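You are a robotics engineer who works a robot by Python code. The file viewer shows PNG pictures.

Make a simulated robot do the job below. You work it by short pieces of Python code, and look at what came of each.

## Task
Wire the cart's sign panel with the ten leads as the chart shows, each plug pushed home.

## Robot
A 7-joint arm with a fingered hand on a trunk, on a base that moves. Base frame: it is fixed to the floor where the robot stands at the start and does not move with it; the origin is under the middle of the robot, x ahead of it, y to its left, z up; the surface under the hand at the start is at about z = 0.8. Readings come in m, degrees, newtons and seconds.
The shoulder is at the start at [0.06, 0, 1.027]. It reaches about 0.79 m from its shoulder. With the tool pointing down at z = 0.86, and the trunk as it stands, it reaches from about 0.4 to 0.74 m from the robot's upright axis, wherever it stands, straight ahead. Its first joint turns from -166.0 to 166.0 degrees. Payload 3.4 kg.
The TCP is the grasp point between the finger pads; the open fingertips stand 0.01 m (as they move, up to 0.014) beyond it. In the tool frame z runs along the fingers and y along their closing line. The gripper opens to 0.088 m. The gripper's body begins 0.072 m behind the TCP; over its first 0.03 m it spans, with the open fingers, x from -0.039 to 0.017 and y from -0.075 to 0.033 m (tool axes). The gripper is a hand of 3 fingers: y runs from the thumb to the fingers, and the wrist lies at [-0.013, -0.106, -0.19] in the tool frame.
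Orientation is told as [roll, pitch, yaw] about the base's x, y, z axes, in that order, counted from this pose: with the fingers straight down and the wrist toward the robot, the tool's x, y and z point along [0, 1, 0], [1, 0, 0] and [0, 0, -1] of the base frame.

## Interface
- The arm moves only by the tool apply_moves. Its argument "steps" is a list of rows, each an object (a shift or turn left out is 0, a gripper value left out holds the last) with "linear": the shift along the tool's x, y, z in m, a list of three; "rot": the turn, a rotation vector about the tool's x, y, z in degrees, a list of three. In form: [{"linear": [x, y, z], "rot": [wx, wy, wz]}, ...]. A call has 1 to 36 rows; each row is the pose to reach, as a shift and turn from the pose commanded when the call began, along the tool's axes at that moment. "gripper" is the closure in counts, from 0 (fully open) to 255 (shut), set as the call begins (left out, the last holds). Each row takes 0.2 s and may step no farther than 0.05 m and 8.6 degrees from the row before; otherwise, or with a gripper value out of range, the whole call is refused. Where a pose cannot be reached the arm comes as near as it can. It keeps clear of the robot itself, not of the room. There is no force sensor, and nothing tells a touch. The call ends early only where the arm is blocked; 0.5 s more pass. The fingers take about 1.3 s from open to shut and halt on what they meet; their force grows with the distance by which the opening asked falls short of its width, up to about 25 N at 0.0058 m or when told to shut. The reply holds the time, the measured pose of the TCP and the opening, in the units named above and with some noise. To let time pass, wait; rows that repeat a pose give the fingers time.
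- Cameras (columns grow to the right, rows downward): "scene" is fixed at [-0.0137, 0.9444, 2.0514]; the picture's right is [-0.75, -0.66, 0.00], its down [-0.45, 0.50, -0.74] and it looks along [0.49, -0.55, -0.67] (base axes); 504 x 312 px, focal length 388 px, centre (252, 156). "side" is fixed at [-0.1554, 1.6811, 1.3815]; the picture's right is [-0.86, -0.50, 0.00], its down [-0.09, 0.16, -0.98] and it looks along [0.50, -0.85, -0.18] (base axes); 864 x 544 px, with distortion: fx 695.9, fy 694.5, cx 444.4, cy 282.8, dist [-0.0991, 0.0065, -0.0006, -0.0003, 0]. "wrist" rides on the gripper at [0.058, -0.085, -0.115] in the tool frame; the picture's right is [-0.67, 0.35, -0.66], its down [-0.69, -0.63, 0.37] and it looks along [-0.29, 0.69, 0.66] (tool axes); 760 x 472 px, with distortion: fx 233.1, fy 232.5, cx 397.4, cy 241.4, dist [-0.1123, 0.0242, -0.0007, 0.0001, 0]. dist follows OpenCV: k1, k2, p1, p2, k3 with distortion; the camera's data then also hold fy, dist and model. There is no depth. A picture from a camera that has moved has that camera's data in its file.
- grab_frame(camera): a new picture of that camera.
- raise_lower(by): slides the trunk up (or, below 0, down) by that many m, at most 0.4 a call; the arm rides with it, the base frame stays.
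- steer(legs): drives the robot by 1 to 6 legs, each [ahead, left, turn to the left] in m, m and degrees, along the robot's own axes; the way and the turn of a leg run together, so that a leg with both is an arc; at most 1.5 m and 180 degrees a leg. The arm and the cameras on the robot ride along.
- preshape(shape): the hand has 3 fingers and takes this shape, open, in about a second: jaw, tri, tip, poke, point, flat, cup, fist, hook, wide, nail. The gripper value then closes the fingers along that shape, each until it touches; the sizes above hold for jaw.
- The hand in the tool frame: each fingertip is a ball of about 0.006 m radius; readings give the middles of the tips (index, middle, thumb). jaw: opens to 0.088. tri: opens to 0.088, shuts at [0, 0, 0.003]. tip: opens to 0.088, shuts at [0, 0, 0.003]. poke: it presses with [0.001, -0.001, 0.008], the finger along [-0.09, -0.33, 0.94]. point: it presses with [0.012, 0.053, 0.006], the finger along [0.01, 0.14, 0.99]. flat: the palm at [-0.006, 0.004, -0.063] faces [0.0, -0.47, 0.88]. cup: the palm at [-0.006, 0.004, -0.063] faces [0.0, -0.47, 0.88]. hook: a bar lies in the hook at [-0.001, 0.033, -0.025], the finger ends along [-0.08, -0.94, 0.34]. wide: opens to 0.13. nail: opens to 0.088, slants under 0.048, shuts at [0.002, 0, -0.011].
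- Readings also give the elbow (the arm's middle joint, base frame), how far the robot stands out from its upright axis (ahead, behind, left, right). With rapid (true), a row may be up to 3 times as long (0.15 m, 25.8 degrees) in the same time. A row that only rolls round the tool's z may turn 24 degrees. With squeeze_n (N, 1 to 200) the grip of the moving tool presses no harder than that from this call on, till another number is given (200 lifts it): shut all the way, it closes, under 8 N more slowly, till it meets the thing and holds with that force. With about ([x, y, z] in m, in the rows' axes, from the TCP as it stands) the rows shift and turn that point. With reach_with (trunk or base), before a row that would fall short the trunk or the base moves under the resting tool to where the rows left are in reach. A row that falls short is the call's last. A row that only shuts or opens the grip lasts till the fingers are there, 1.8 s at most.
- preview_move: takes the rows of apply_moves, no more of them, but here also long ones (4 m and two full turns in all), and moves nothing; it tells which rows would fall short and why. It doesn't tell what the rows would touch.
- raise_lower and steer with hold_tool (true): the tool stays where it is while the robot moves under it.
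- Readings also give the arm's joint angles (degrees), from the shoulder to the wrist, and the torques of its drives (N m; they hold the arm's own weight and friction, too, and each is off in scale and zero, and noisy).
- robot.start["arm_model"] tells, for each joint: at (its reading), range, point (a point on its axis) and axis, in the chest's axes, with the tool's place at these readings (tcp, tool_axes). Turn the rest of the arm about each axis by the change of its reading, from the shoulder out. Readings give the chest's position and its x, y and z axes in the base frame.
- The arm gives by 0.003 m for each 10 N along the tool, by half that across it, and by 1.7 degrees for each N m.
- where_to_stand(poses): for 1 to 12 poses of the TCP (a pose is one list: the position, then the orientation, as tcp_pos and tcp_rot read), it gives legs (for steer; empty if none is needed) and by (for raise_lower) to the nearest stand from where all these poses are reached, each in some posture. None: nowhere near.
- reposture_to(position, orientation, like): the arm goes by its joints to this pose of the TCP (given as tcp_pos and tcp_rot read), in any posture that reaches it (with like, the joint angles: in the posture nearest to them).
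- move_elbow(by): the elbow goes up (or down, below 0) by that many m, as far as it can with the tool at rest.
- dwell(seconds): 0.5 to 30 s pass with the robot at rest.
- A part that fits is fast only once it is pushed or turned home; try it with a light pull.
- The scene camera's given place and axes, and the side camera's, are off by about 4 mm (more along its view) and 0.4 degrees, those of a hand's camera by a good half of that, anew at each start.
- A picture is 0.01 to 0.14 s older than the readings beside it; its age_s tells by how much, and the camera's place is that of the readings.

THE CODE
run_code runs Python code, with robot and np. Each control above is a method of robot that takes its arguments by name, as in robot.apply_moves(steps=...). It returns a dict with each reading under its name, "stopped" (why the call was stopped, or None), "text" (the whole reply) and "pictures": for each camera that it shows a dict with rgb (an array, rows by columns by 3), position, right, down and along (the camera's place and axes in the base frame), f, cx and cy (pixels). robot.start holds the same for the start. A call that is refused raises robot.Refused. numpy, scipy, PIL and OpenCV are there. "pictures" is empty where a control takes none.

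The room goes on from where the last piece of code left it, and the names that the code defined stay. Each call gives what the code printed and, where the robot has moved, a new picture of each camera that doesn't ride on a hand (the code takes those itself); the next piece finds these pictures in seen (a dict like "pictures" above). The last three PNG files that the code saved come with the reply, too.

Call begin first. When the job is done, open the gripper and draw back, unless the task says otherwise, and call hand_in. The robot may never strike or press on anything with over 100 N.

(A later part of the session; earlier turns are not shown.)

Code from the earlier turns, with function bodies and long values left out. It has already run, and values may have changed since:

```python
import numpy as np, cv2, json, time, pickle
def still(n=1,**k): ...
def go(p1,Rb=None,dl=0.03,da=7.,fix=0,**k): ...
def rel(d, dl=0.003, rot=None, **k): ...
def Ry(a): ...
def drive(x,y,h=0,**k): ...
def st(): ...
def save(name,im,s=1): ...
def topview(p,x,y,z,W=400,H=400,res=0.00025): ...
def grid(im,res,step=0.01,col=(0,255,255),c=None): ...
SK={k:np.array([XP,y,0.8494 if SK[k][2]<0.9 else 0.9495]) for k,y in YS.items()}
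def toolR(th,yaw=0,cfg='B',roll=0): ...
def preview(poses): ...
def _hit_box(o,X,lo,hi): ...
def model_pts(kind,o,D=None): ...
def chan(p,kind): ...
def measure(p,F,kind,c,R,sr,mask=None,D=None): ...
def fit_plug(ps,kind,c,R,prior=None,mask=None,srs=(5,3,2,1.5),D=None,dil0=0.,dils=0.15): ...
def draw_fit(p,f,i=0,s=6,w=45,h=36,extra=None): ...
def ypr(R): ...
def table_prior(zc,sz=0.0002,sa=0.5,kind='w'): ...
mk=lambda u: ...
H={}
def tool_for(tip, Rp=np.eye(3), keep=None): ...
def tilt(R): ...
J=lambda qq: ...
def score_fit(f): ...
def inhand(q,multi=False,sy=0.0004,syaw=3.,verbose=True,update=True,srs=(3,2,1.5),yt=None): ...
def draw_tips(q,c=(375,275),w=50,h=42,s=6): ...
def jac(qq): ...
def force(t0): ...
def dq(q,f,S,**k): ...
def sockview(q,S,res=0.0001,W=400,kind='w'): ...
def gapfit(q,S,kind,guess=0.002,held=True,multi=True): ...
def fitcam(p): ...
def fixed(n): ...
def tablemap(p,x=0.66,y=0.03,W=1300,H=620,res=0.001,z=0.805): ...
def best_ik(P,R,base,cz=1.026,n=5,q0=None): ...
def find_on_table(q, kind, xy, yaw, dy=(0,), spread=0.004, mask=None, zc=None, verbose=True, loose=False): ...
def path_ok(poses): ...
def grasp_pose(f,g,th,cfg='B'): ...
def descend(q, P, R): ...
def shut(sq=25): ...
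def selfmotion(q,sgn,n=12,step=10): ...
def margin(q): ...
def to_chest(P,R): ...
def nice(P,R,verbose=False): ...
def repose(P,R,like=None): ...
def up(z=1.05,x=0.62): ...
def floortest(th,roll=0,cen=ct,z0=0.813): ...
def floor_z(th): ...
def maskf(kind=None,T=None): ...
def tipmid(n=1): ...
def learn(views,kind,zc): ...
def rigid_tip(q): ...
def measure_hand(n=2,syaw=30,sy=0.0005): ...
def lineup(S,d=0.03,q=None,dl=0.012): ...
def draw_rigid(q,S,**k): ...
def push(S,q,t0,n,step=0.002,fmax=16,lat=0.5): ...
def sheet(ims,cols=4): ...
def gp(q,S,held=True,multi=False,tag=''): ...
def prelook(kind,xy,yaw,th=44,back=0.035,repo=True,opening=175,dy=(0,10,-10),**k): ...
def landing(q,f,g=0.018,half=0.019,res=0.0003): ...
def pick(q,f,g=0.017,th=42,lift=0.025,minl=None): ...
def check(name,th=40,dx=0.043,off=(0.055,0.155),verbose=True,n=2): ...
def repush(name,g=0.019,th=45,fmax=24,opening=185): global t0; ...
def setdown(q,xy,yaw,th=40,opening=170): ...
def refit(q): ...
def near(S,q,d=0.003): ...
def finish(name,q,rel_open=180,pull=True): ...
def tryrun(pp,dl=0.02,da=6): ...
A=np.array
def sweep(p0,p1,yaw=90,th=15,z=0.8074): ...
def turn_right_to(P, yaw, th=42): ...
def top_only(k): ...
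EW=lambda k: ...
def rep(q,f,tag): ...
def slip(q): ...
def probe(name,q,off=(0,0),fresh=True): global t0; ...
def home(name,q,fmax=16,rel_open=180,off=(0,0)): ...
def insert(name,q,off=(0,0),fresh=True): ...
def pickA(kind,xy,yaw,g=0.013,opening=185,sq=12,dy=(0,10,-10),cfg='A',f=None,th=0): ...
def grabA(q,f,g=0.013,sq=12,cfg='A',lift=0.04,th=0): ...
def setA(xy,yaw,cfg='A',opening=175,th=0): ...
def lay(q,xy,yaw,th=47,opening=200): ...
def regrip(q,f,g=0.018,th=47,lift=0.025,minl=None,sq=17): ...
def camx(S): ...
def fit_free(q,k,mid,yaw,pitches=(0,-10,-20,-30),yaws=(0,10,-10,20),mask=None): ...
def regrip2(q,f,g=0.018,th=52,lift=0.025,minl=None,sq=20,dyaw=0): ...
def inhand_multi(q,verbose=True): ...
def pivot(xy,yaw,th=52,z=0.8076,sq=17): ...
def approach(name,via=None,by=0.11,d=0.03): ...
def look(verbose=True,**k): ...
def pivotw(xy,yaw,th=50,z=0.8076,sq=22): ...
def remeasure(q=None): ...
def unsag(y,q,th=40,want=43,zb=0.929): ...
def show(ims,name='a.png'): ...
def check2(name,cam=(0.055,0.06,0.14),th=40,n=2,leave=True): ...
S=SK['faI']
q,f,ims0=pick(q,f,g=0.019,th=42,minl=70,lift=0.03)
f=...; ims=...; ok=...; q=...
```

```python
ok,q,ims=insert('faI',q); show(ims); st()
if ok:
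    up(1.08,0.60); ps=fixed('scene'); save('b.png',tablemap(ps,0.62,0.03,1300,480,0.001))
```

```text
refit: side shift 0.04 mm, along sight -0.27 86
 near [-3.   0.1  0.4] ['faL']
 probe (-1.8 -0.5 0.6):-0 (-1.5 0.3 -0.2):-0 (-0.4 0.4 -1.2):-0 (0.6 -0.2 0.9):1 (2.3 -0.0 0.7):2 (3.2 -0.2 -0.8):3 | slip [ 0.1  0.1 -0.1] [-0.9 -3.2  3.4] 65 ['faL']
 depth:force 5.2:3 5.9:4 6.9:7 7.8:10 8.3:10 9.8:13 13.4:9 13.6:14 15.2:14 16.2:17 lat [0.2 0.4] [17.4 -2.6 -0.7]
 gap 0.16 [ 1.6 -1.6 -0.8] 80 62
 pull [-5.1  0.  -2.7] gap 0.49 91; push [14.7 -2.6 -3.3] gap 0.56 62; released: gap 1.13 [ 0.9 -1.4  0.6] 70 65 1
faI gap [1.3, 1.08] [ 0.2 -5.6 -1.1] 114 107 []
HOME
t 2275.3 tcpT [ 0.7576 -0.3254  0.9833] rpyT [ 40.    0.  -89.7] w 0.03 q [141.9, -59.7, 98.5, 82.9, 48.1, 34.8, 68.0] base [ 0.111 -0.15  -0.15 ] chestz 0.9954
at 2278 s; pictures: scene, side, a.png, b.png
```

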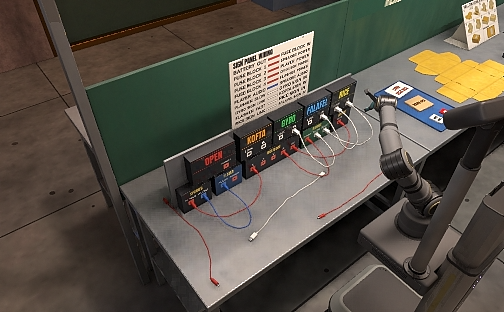

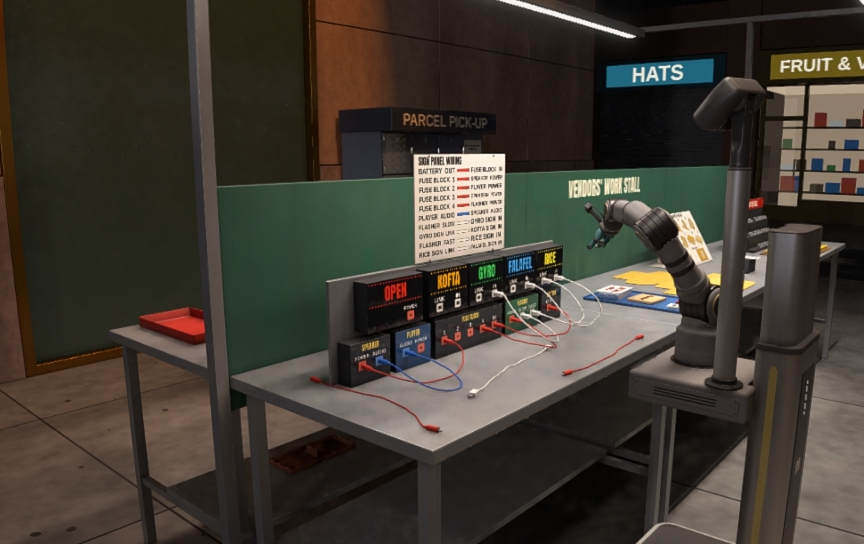

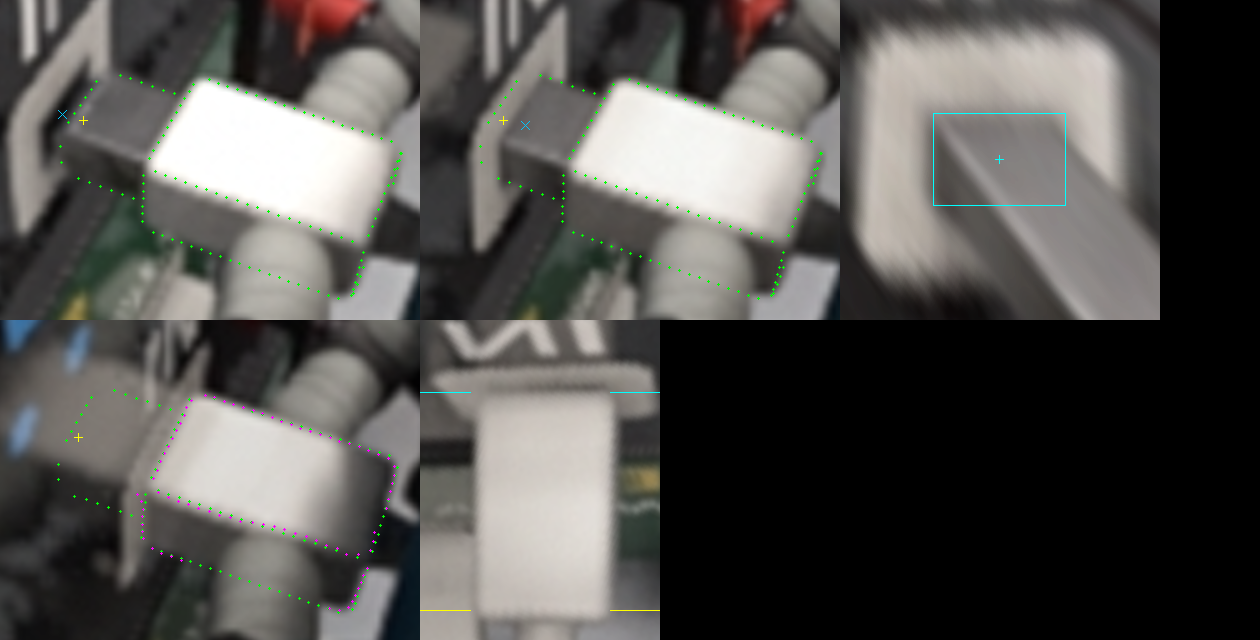

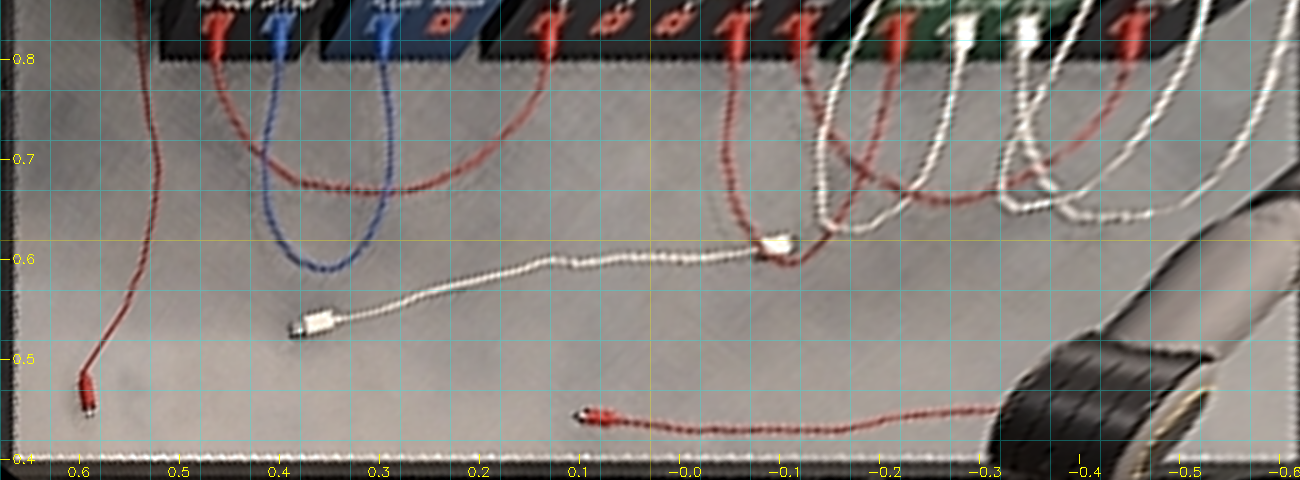

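```python
drive(-0.10,0.10)
q,f=prelook('r',(0.443,0.085),80,th=42,opening=188); save('a.png',landing(q,f,0.02,0.015))
```

```text
loc ['f2', 'f3', 'kL', 'kI', 'gL'] rms 0.04 dP [-0.2  0.2  0.7] dR [-0.03 -0.02  0.03]
t 2285.7 tcpT [0.4239 0.0884 0.8245] rpyT [ 42.    0.1 -10. ] w 0.0221 q [41.6, 32.2, 23.0, 118.5, 94.1, 30.6, -85.8] base [-0.095  0.096 -0.25 ] chestz 0.9948
 on table: mid [0.4417 0.082  0.8052] ypr [80.9  0.4  0. ] n 69 65 rms 0.19
at 2286 s; pictures: scene, side, a.png
```

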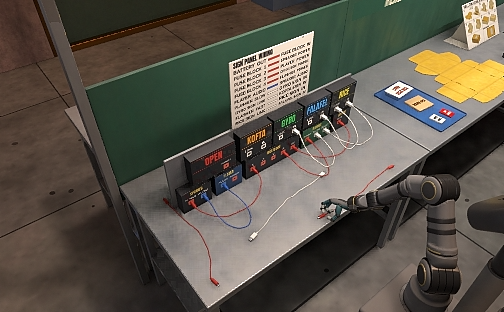

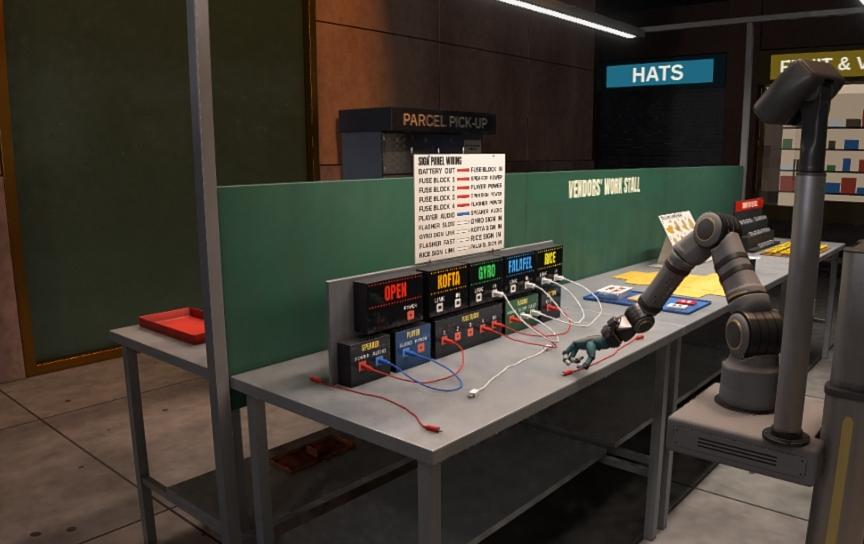

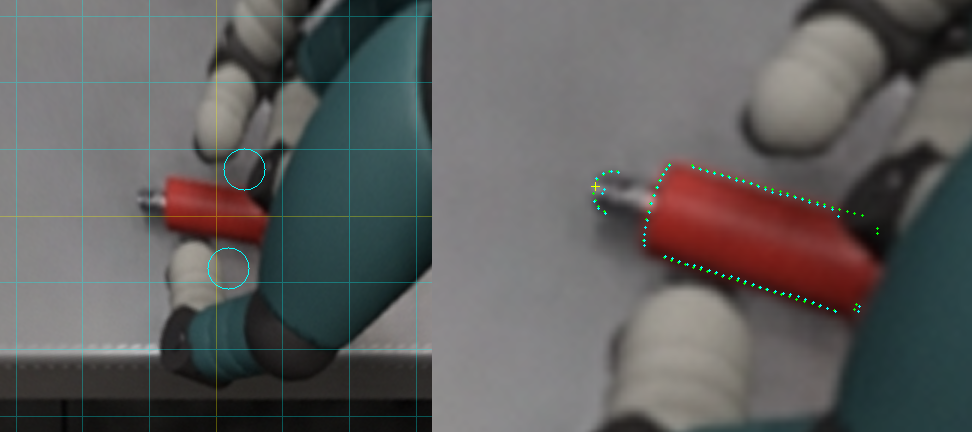

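```python
S=SK['plP']
q,f,ims0=pick(q,f,g=0.020,th=42); print('tilt',tilt(tool_for(S)[1])); ims=[]
if f['inl']>40:
    ok=tryrun([(A((0.48,0.12,0.87)),toolR(44,70))],dl=0.015); drive(0.0,0.34)
    ok=ok and tryrun([(A((0.61,0.37,0.875)),toolR(44,55)),(A((0.65,0.30,0.875)),toolR(44,25))],dl=0.015); drive(0.10,0.36,hold_tool=True)
    q,ims=approach('plP',[(A((0.68,0.265,0.87)),toolR(42,5))],by=0.10)
show(ims0+ims); ps=fixed('scene'); save('b.png',tablemap(ps,0.62,0.1,900,480,0.001))
```

```text
at grasp, off by [-0.1 -0.   0.5] 6
 on table: mid [0.439  0.0831 0.8051] ypr [79.5 -2.1 -0.1] n 61 57 rms 0.21
 plug tip [0.4444 0.1041 0.8303] ypr [78.7 -0.  -0. ] grip [ -0.1  -2.5 -10.6] n 58 58 rms 0.14 dil -0.22
 width 0.0059 tips [  2.6   6.8 -10.3   2.  -13.4 -12.5] pinch in plug frame [-18.8   0.9   2.2]
tilt 41.812652301054776
 cam clearance 0.022
at 2313 s; pictures: scene, side, a.png, b.png
```

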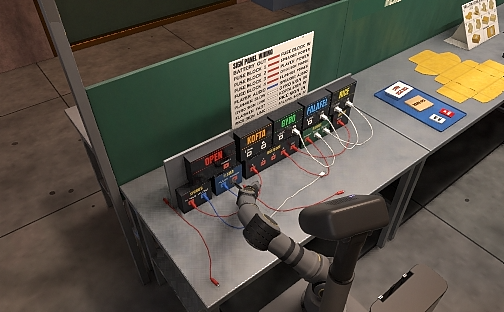

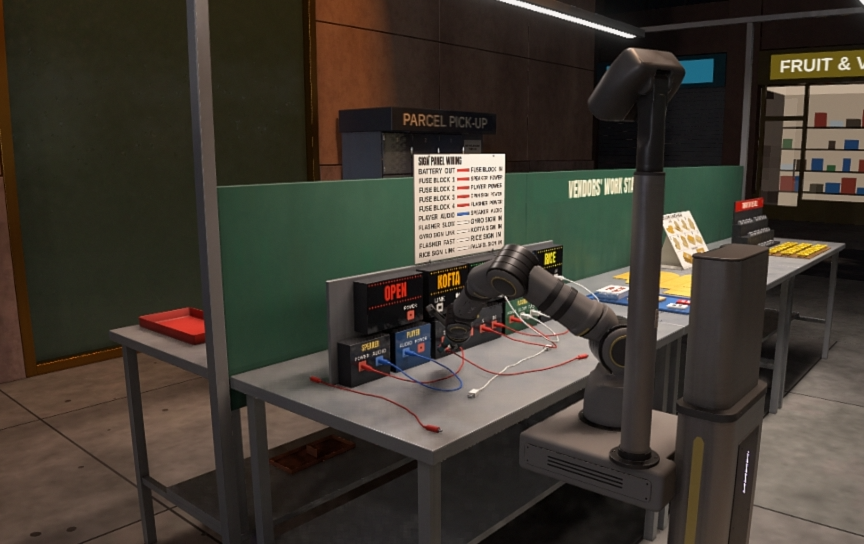

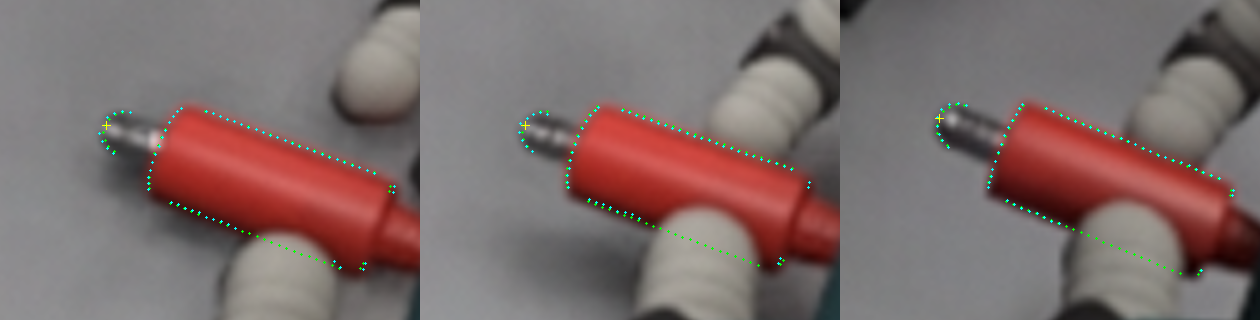

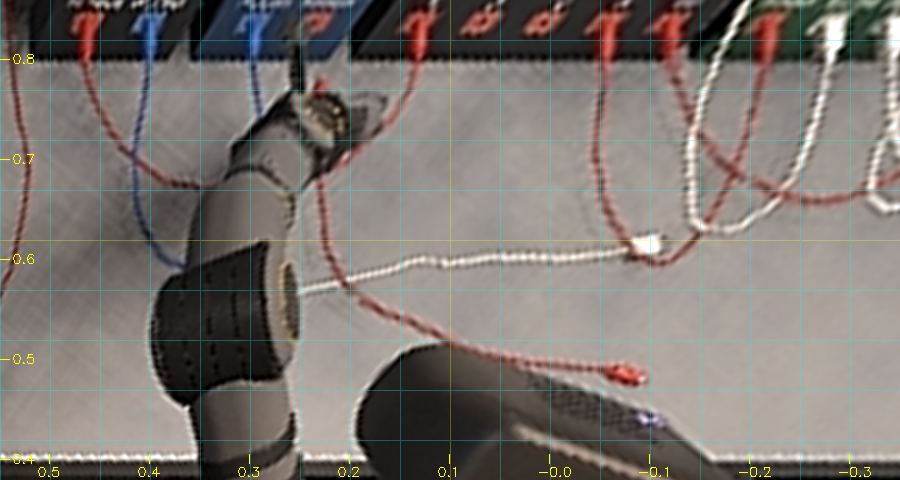

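```python
print(tilt(tool_for(S)[1]))
q,f=pivot((0.735,0.238),0,th=52,sq=20); ims0=[draw_fit(f['p'],f,s=5,w=42,h=32)]
go((0.735,0.25,0.845),toolR(42,0),dl=0.01); q,f=remeasure(); q,f=lineup(S,0.03,q); ims0+=[draw_fit(f['p'],f,s=5,w=42,h=32),sockview(q,S,W=320,kind='r')]; show(ims0); print(camx(S),q['nob'])
```

```text
31.392127921555485
 pinch at [0.7341 0.2384 0.8102] 3
 tilt 37.1 g 0.01765765710823356 56 56 0.1293993943047353 pinch [-17.7   0.3   0.8]
  t 2325 rpy [ 36.6  -0.  -92.9] cam 0.031 58 58 rms 0.13
 plug tip [0.7724 0.2589 0.8494] ypr [-0.9 -1.5 -6.3] grip [ 1.2 -3.7 -7.6] n 56 56 rms 0.13 dil -0.12
 tilt 35.4 rpy [ 35.4   0.  -91.7] tips [ 0.0025  0.0044 -0.0085  0.0018 -0.0132 -0.0111]
0.030923018081674525 ['plP', 'open', 'kL', 'kI']
at 2329 s; pictures: scene, side, a.png
```

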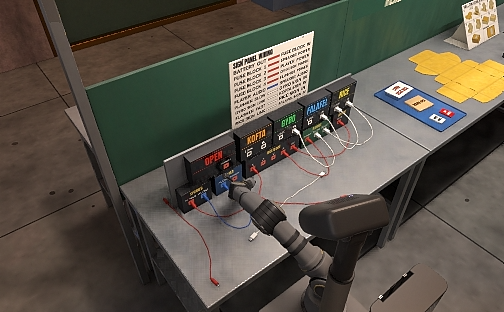

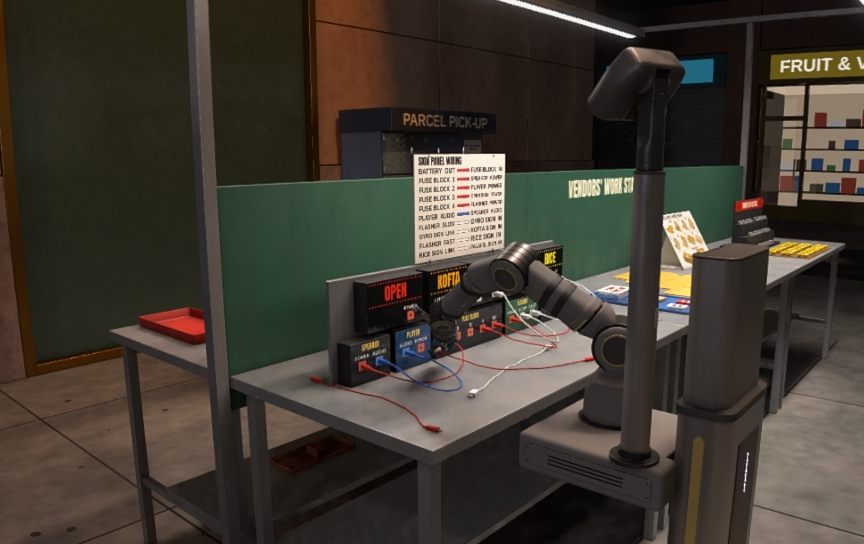

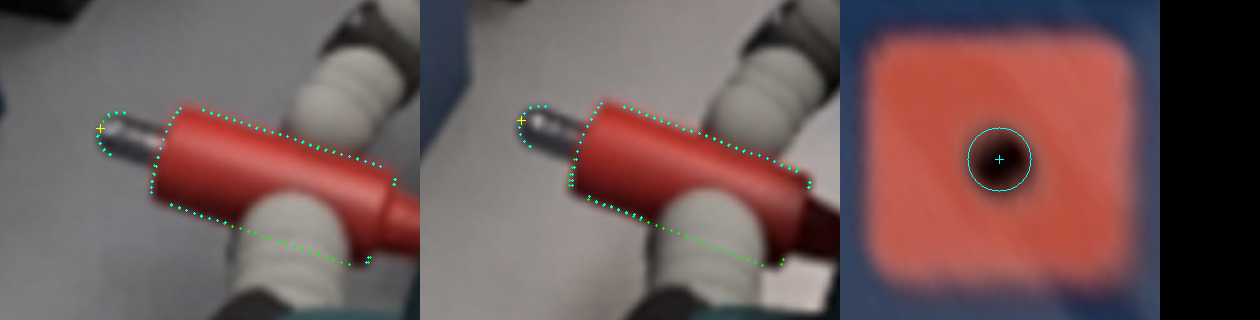

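```python
ok,q,ims=insert('plP',q); show(ims); st()
if ok:
    up(1.05,0.60); drive(0.10,0.30); ps=fixed('scene'); save('b.png',tablemap(ps,0.62,0.1,900,480,0.001))
```

```text
refit: side shift -0.04 mm, along sight 0.15 47
 near [-3.3 -0.  -0. ] ['plP', 'open', 'kL']
 probe (-0.6 -0.2 -0.1):-0 (0.5 -0.3 0.6):-1 (0.7 -0.2 0.5):1 (2.1 -0.8 0.1):2 (2.6 -0.9 -0.1):3 (4.3 -0.8 0.5):4 | slip [ 0.2  0.5 -0.3] [ 0.  -5.1  3. ] 47 ['open', 'kL']
 depth:force 5.0:7 5.3:8 7.0:10 10.5:7 11.1:10 11.5:14 14.1:16 lat [-0.2  1.3] [15.6 -3.1 -2.9]
 gap 4.05 [-0.4 -0.3  0. ] 22 22
NOT HOME
t 2357.0 tcpT [0.7898 0.2548 0.8434] rpyT [ 35.6  -0.2 -92. ] w 0.0027 q [-12.6, 55.7, -20.9, 67.5, 138.7, -37.6, -42.2] base [0.104 0.364 0.15 ] chestz 0.9959
at 2357 s; pictures: scene, side, a.png
```

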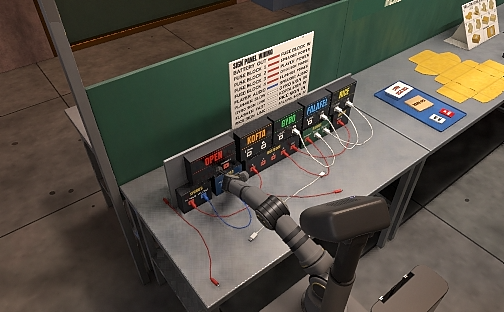

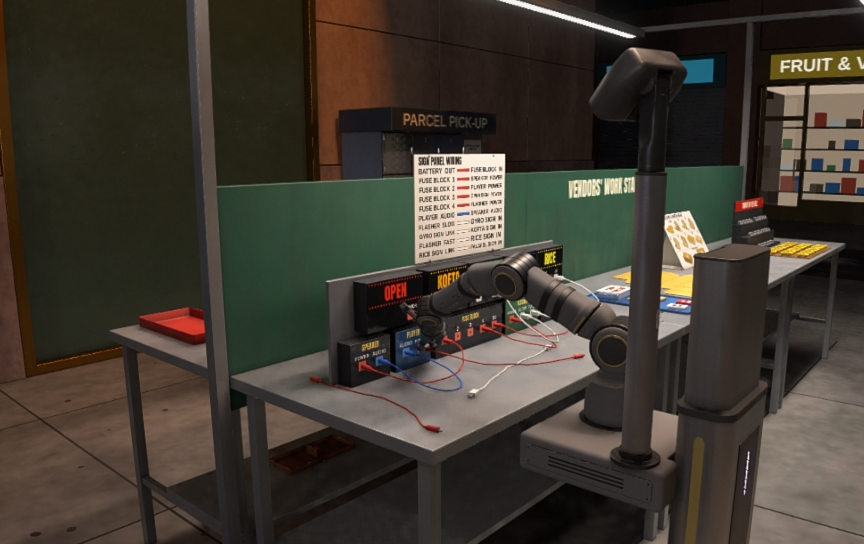

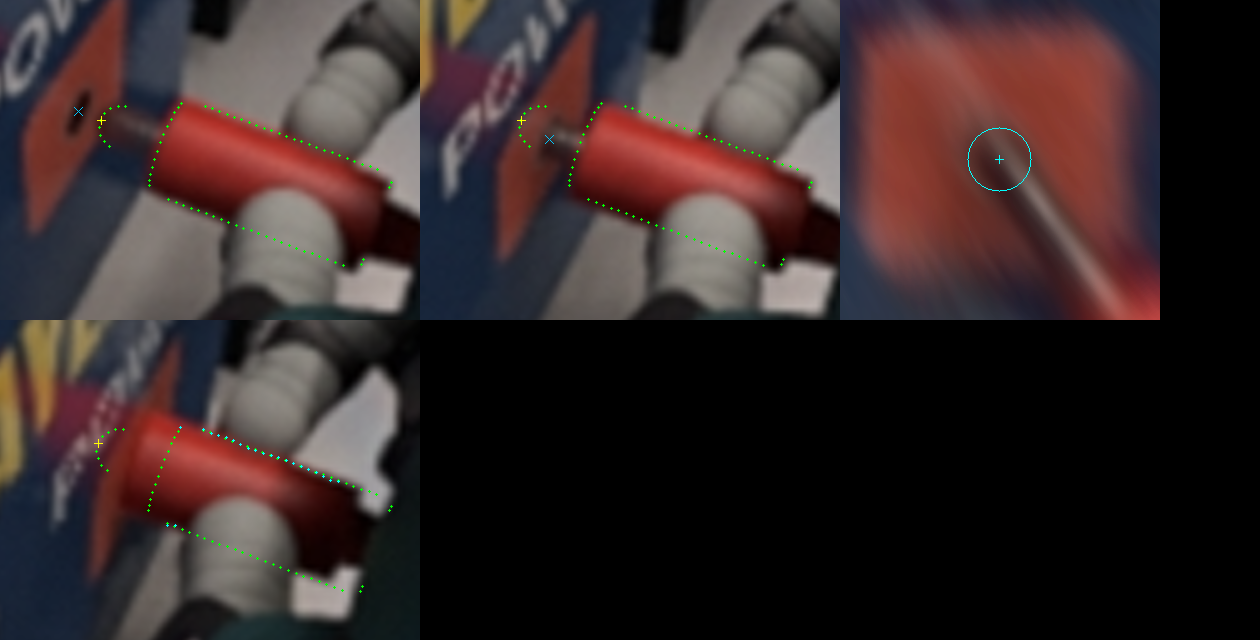

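```python
q,im=finish('plP',q,180); i2=check('plP'); show([im,i2[:320]])
up(1.05,0.60); drive(0.10,0.24); ps=fixed('scene'); save('b.png',tablemap(ps,0.62,0.1,900,480,0.001))
```

```text
pull [-4.3  1.4 -2.2] gap 0.35 32; push [13.7 -1.5 -2.6] gap -0.12 30; released: gap 0.15 [-0.4 -1.3  0. ] 42 39 2
plP gap [0.19, 0.16] [ 1.4 -1.  -0. ] 54 51 ['kL', 'kI']
at 2384 s; pictures: scene, side, a.png, b.png
```

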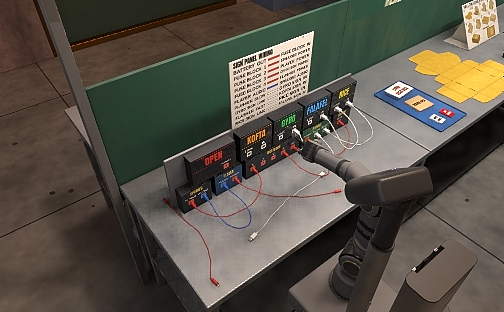

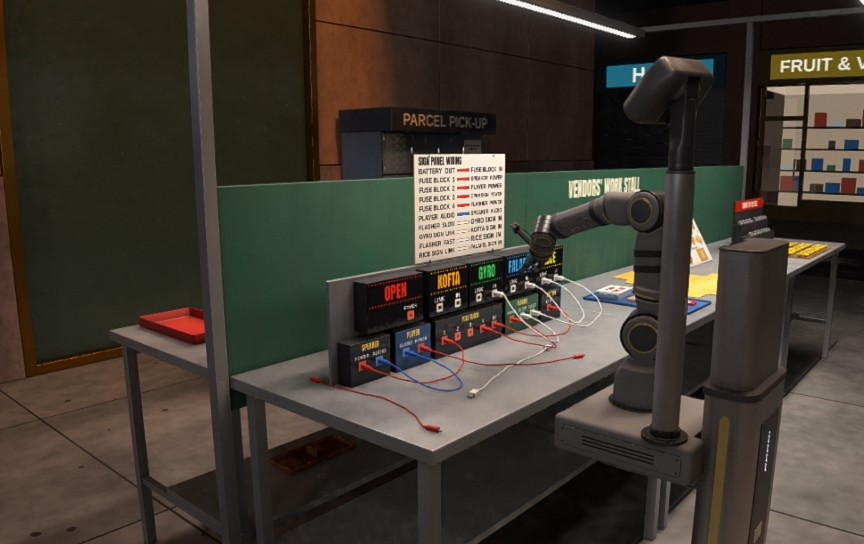

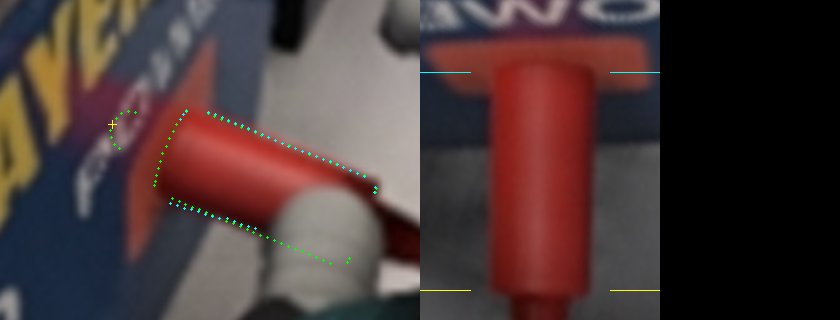

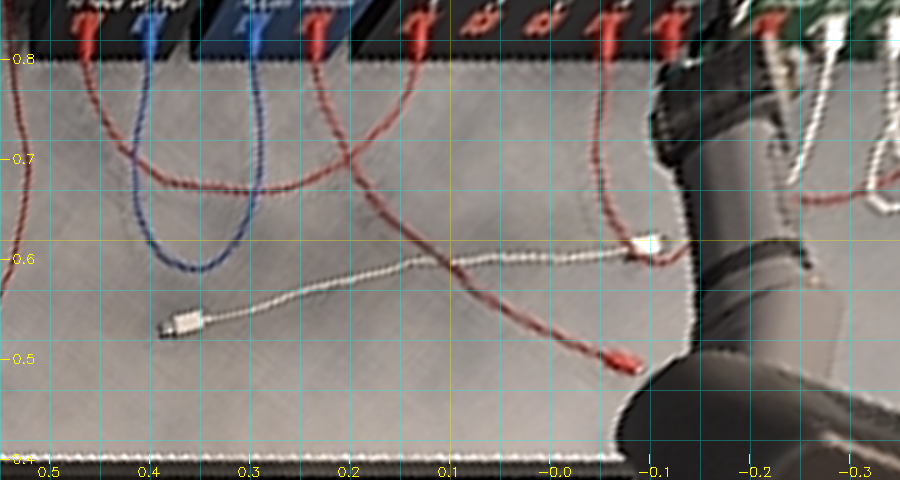

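```python
drive(0.10,0.31); still(1,gripper=188)
ok=turn_right_to((0.495,-0.072),-112,th=42); st()
if ok:
    q,f=prelook('r',(0.495,-0.072),-114,th=42,opening=188,repo=False)
    save('a.png',landing(q,f,0.02,0.015)); print(preview([grasp_pose(f,0.02,42)])[:200])
```

```text
would fall short: row 1, 2 (row 1: joint 6 at its end (1 is at the shoulder); short by 0.004 m and 4.0 degrees; no clear posture reaches the last pose from here; it does with the base 0.1 m ahead and 0.0 to the left; it does with the tool turned by [-12.0, -19.0, 20.0] degrees about the base axes; with reach_with the robot looks
t 2389.4 tcpT [ 0.5255 -0.0216  1.0303] rpyT [  42.    -0.1 -109.8] w 0.0229 q [-46.8, 28.4, -96.0, 113.1, 9.5, 20.5, 80.4] base [0.097 0.315 0.25 ] chestz 0.9955
at 2389 s; pictures: scene, side
```

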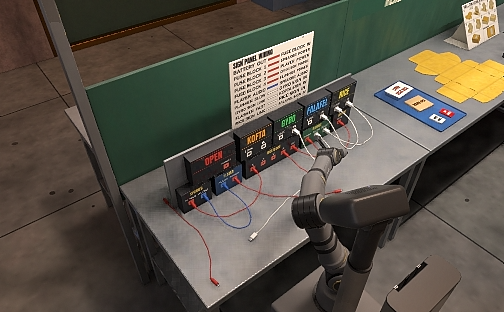

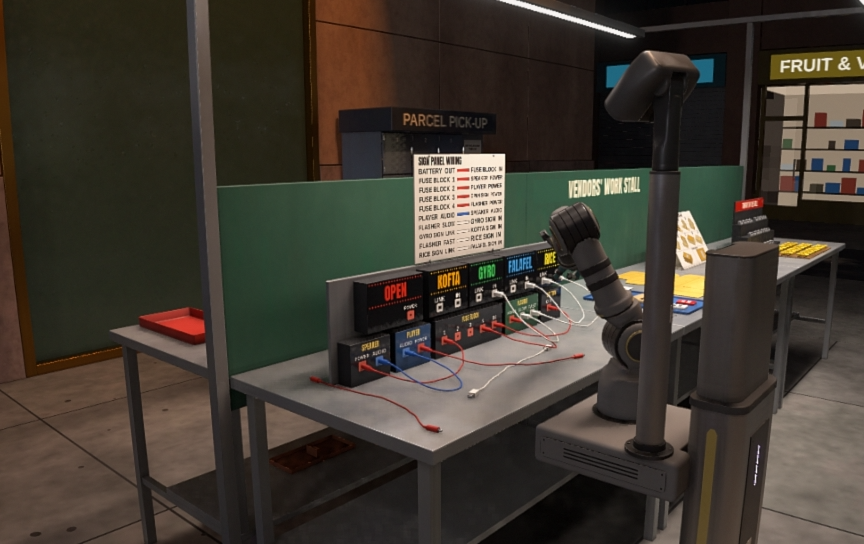

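```python
drive(-0.03,0.08); repose(A((0.50,-0.06,1.0)),toolR(0,-115,'A'))
q,f=pickA('r',(0.495,-0.072),-115); im0=landing(q,f,0.013,0.016)
if f['inl']>45:
    q,im=grabA(q,f,g=0.014,lift=0.02); setA((0.525,-0.05),-58); up(0.98,0.6)
    q=look(); save('b.png',grid(topview(q,0.52,-0.04,0.803,600,500,0.0005),0.0005,0.02))
save('a.png',im0)
```

```text
on table: mid [ 0.4969 -0.0745  0.805 ] ypr [-111.5   -0.4    1.4] n 68 66 rms 0.16
 at grasp, off by [-0.   0.   0.6] 1
 width 0.008
loc ['f2', 'f3', 'kL', 'kI'] rms 0.03 dP [-1.1  1.   0.1] dR [-0.1  -0.03  0.1 ]
at 2422 s; pictures: scene, side, b.png, a.png
```

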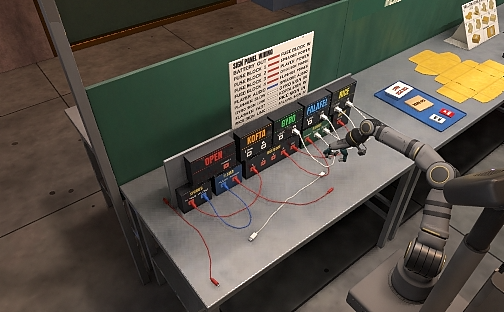

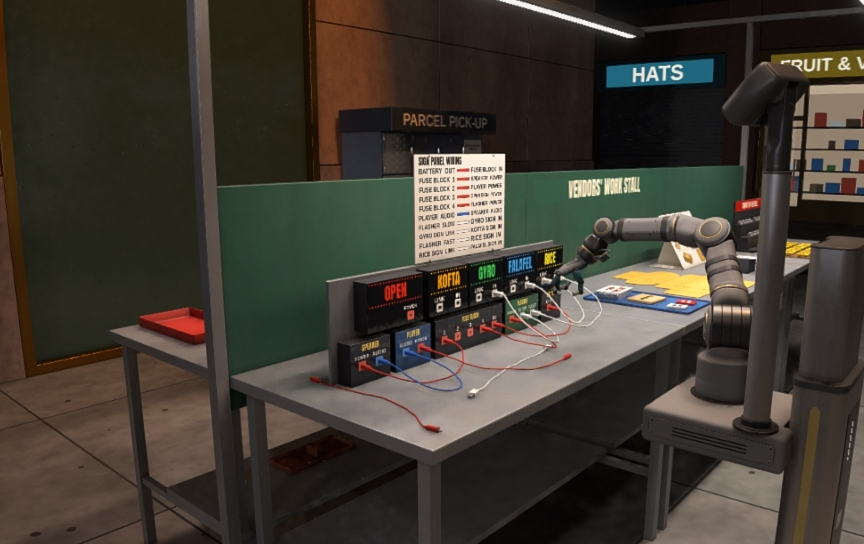

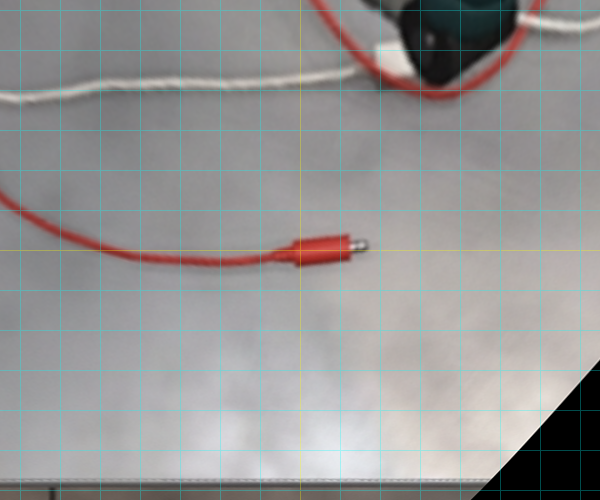

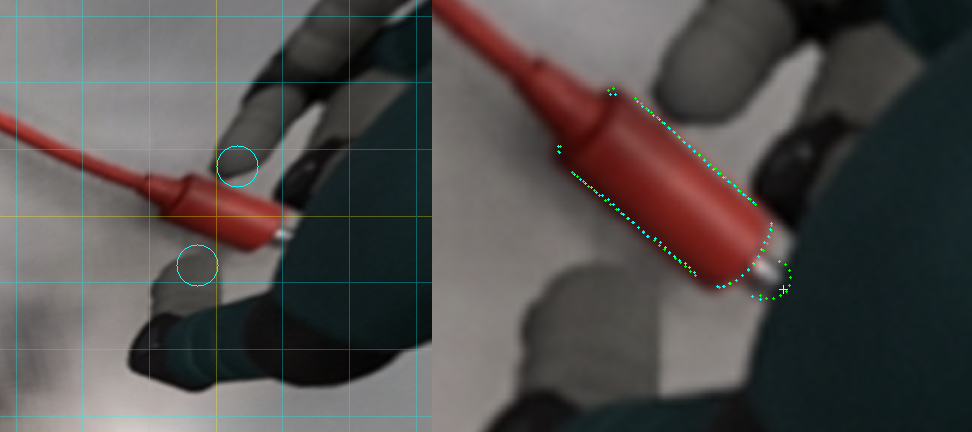

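```python
go((0.53,-0.02,1.03),toolR(0,-90,'A')); drive(0.06,0.16); still(1,gripper=188)
ok=turn_right_to((0.52,-0.051),-85,th=42); st()
if ok:
    q,f=prelook('r',(0.52,-0.051),-85,th=42,opening=188,repo=False)
    save('a.png',landing(q,f,0.02,0.015)); t=preview([grasp_pose(f,0.02,42)]); print(t[:200])
    if f['inl']>55 and t.startswith('every'):
        q,f,ims0=pick(q,f,g=0.020,th=42); print('tilt',tilt(tool_for(S)[1])); save('b.png',np.hstack(ims0))
```

```text
t 2435.1 tcpT [ 0.5384 -0.0504  0.8627] rpyT [  42.1    0.1 -175.2] w 0.0231 q [-27.6, 81.9, -78.8, 66.4, 24.9, 90.9, 155.6] base [0.062 0.163 0.15 ] chestz 0.996
loc [] rms 0.00 dP [0. 0. 0.] dR [0. 0. 0.]
t 2436.4 tcpT [ 0.5408 -0.0513  0.8224] rpyT [  42.     0.1 -174.6] w 0.0231 q [-26.7, 85.5, -75.9, 65.1, 26.7, 88.5, 158.7] base [0.062 0.163 0.15 ] chestz 0.996
 on table: mid [ 0.5179 -0.0502  0.8054] ypr [-84.7   0.2   0. ] n 69 69 rms 0.10
every row is in reach
fingertips at the last pose, as now bent (base frame): [[0.484, -0.131, 0.808], [0.507, -0.108, 0.823], [0.52, -0.134, 0.808]]
 at grasp, off by [0.2 0.  0.2] 0
 on table: mid [ 0.5197 -0.0532  0.8051] ypr [-91.5  -0.4  -0.2] n 67 65 rms 0.16
 plug tip [ 0.5197 -0.0746  0.8323] ypr [-90.   -1.8  -0.2] grip [ 3.2 -1.9 -9.5] n 61 61 rms 0.11 dil -0.14
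 width 0.0071 tips [  2.5   7.3 -10.1   1.7 -13.1 -11.6] pinch in plug frame [-21.8   0.8   0.3]
tilt 40.20869023259935
at 2447 s; pictures: scene, side, a.png, b.png
```

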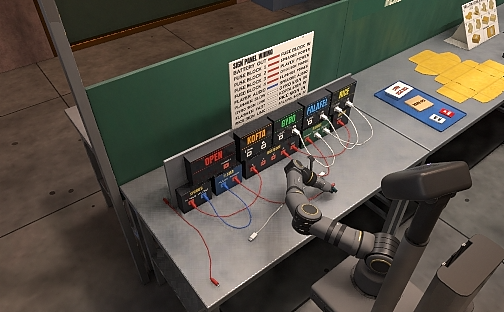

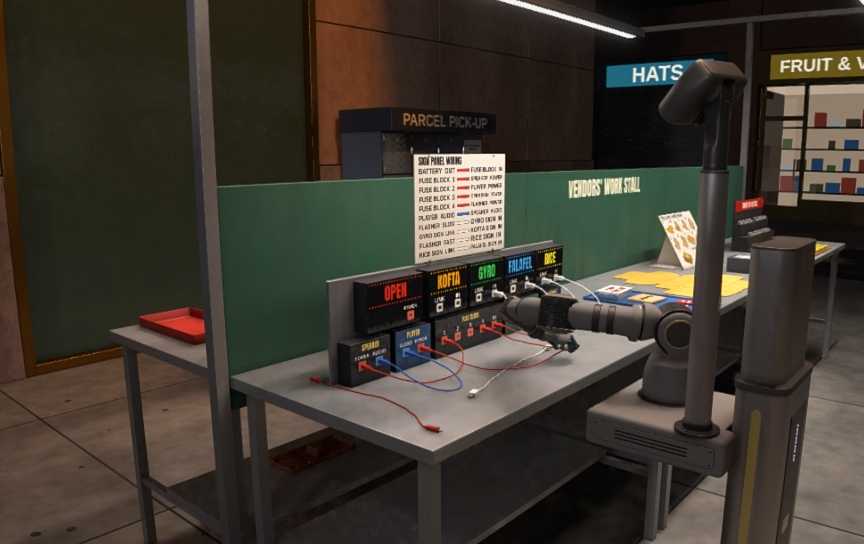

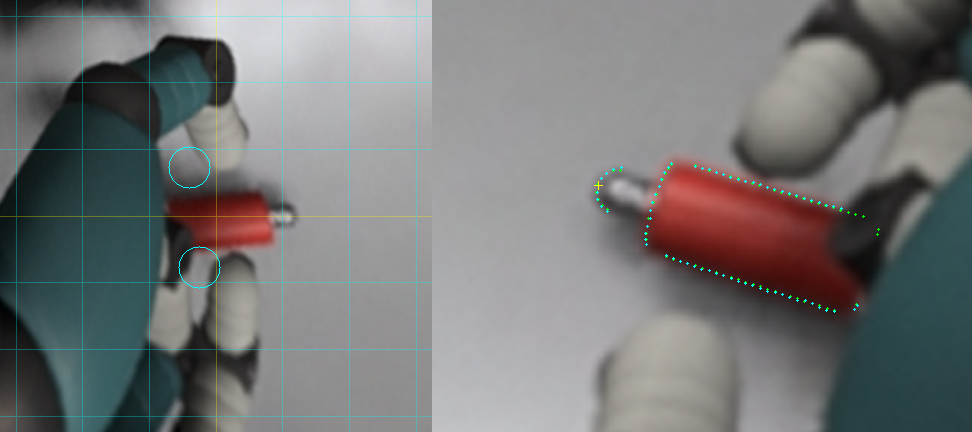

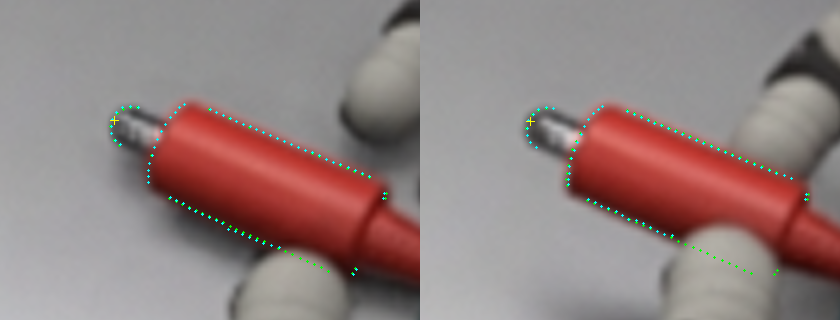

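```python
S=SK['f2']
q,ims=approach('f2',[(A((0.56,0.0,0.84)),toolR(42,-65)),(A((0.63,0.07,0.845)),toolR(42,-30)),(A((0.67,0.095,0.85)),toolR(42,-5))],by=0.10); show(ims)
```

```text
cam clearance 0.047
 plug tip [0.7708 0.0995 0.8497] ypr [ 0.4 -1.5  7.3] grip [  1.5  -2.  -11.4] n 61 61 rms 0.12 dil -0.11
 tilt 37.7 rpy [ 37.8   0.  -87.4] tips [ 0.0025  0.009  -0.0114  0.0018 -0.0135 -0.0129]
t 2462.8 tcpT [0.7437 0.0969 0.8373] rpyT [ 38.8   0.  -87.3] w 0.0075 q [-43.0, 60.7, -61.2, 93.6, 21.0, 15.6, 97.7] base [0.111 0.202 0.35 ] chestz 0.9885
 cam clearance 0.045
at 2463 s; pictures: scene, side, a.png
```

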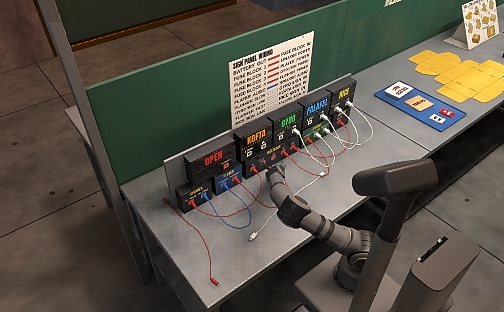

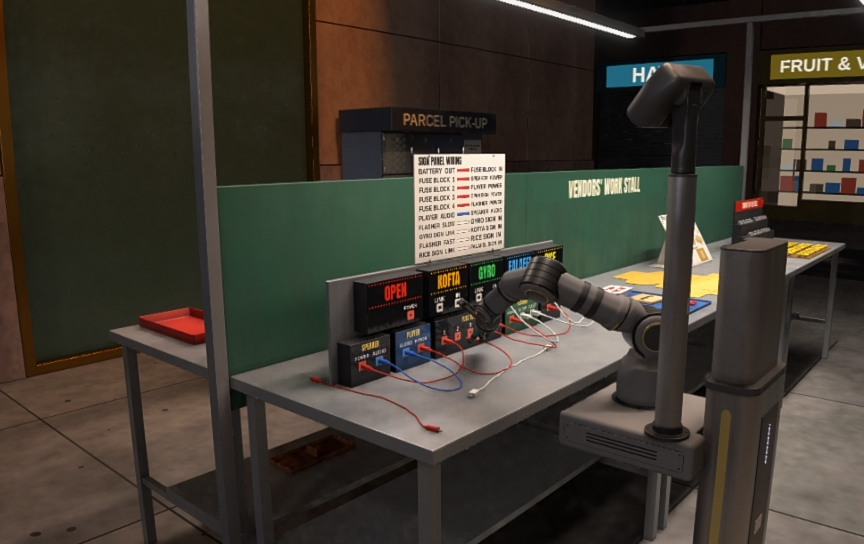

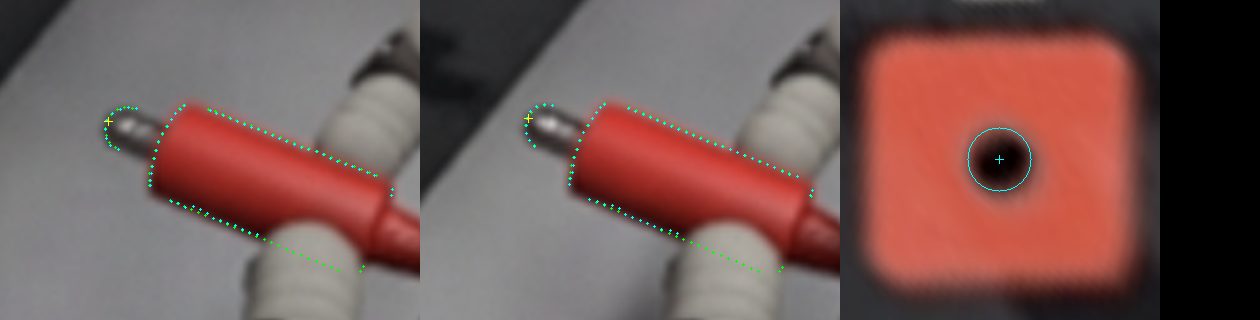

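```python
ok,q,ims=insert('f2',q); st()
if ok:
    ims.append(check('f1')[:320])
    up(1.05,0.60); drive(0.0,0.36); ps=fixed('scene'); save('b.png',tablemap(ps,0.62,0.2,900,480,0.001))
show(ims)
```

```text
refit: side shift 0.18 mm, along sight -1.05 51
 near [-3.1  0.3 -0.2] ['f2', 'f3', 'kI', 'gL']
 probe (-2.3 0.2 0.4):0 (-1.4 0.1 -0.1):0 (0.3 -0.3 0.8):1 (1.3 0.1 0.5):0 (2.7 -0.5 0.2):1 | slip [-1.1 -1.9  1.5] [-0.1 -8.8  4.4] 40 ['f3', 'kI', 'gL']
MISS
t 2477.5 tcpT [0.7711 0.0967 0.8385] rpyT [ 37.4   0.  -87.4] w 0.0046 q [-38.2, 64.1, -60.3, 83.6, 21.0, 21.5, 97.9] base [0.111 0.202 0.35 ] chestz 0.9885
at 2478 s; pictures: scene, side, a.png
```

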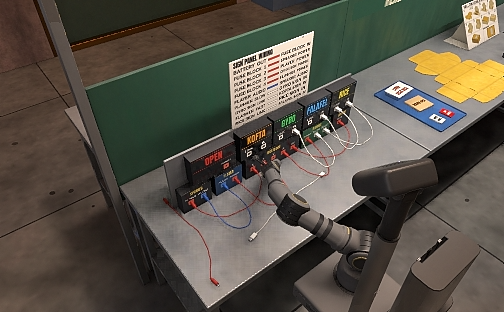

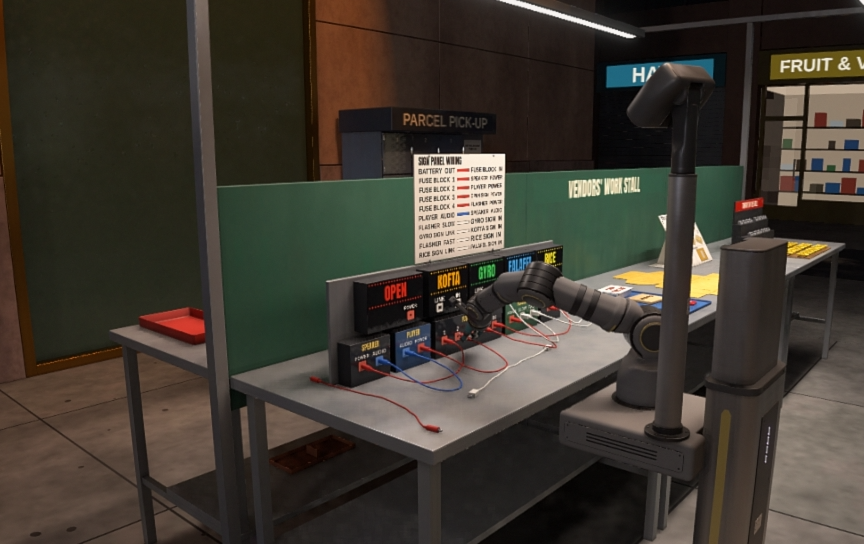

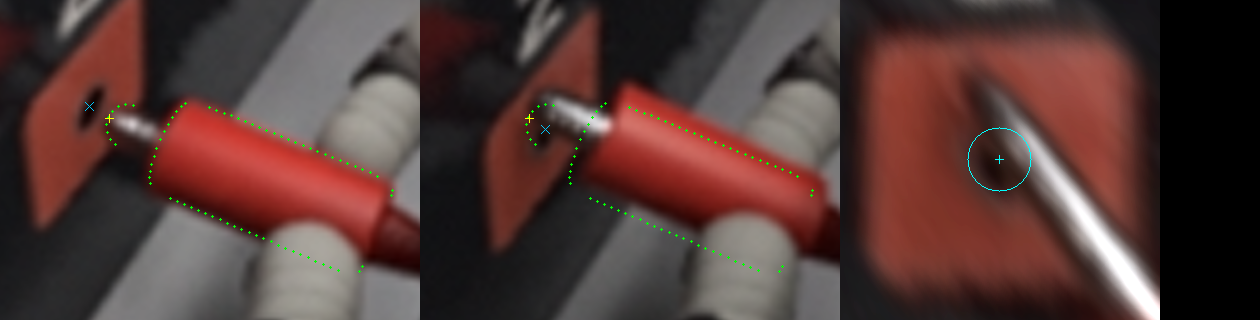

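```python
rel([-0.035,0,0],0.008); H['R']=Ry(10)@H['R']; q,f=remeasure(); ims=[draw_fit(f['p'],f,s=5,w=42,h=32)]
print('pinch',(f['R'].T@(tipmid()-f['c'])*1000).round(1))
q,f=pivot((0.725,0.085),-3,th=53,sq=22,z=0.8072); ims.append(draw_fit(f['p'],f,s=5,w=42,h=32))
go((0.735,0.095,0.842),toolR(42,0),dl=0.01); q,f=remeasure(); q,f=lineup(S,0.025,q); ims+=[draw_fit(f['p'],f,s=5,w=42,h=32)]; show(ims); print(camx(S),q['nob'])
```

```text
t 2479 rpy [ 22.9   0.  -89.2] cam 0.013 60 60 rms 0.11
pinch [-21.3   0.5  -0.5]
 pinch at [0.7246 0.0852 0.808 ] 2
 tilt 25.2 g 0.02190406382702339 59 59 0.138861247328817 pinch [-21.9   1.   -1.5]
  t 2489 rpy [ 26.    0.  -99.2] cam 0.006 59 58 rms 0.13
 plug tip [0.7768 0.0966 0.8494] ypr [-5.1  0.8 -5.7] grip [  5.2  -0.9 -11.7] n 61 58 rms 0.14 dil -0.24
 tilt 27.0 rpy [ 27.1   0.  -93.8] tips [ 0.0048  0.0072 -0.01    0.0037 -0.0114 -0.0116]
0.016316064927581087 ['f2', 'f3', 'gL']
at 2491 s; pictures: scene, side, a.png
```

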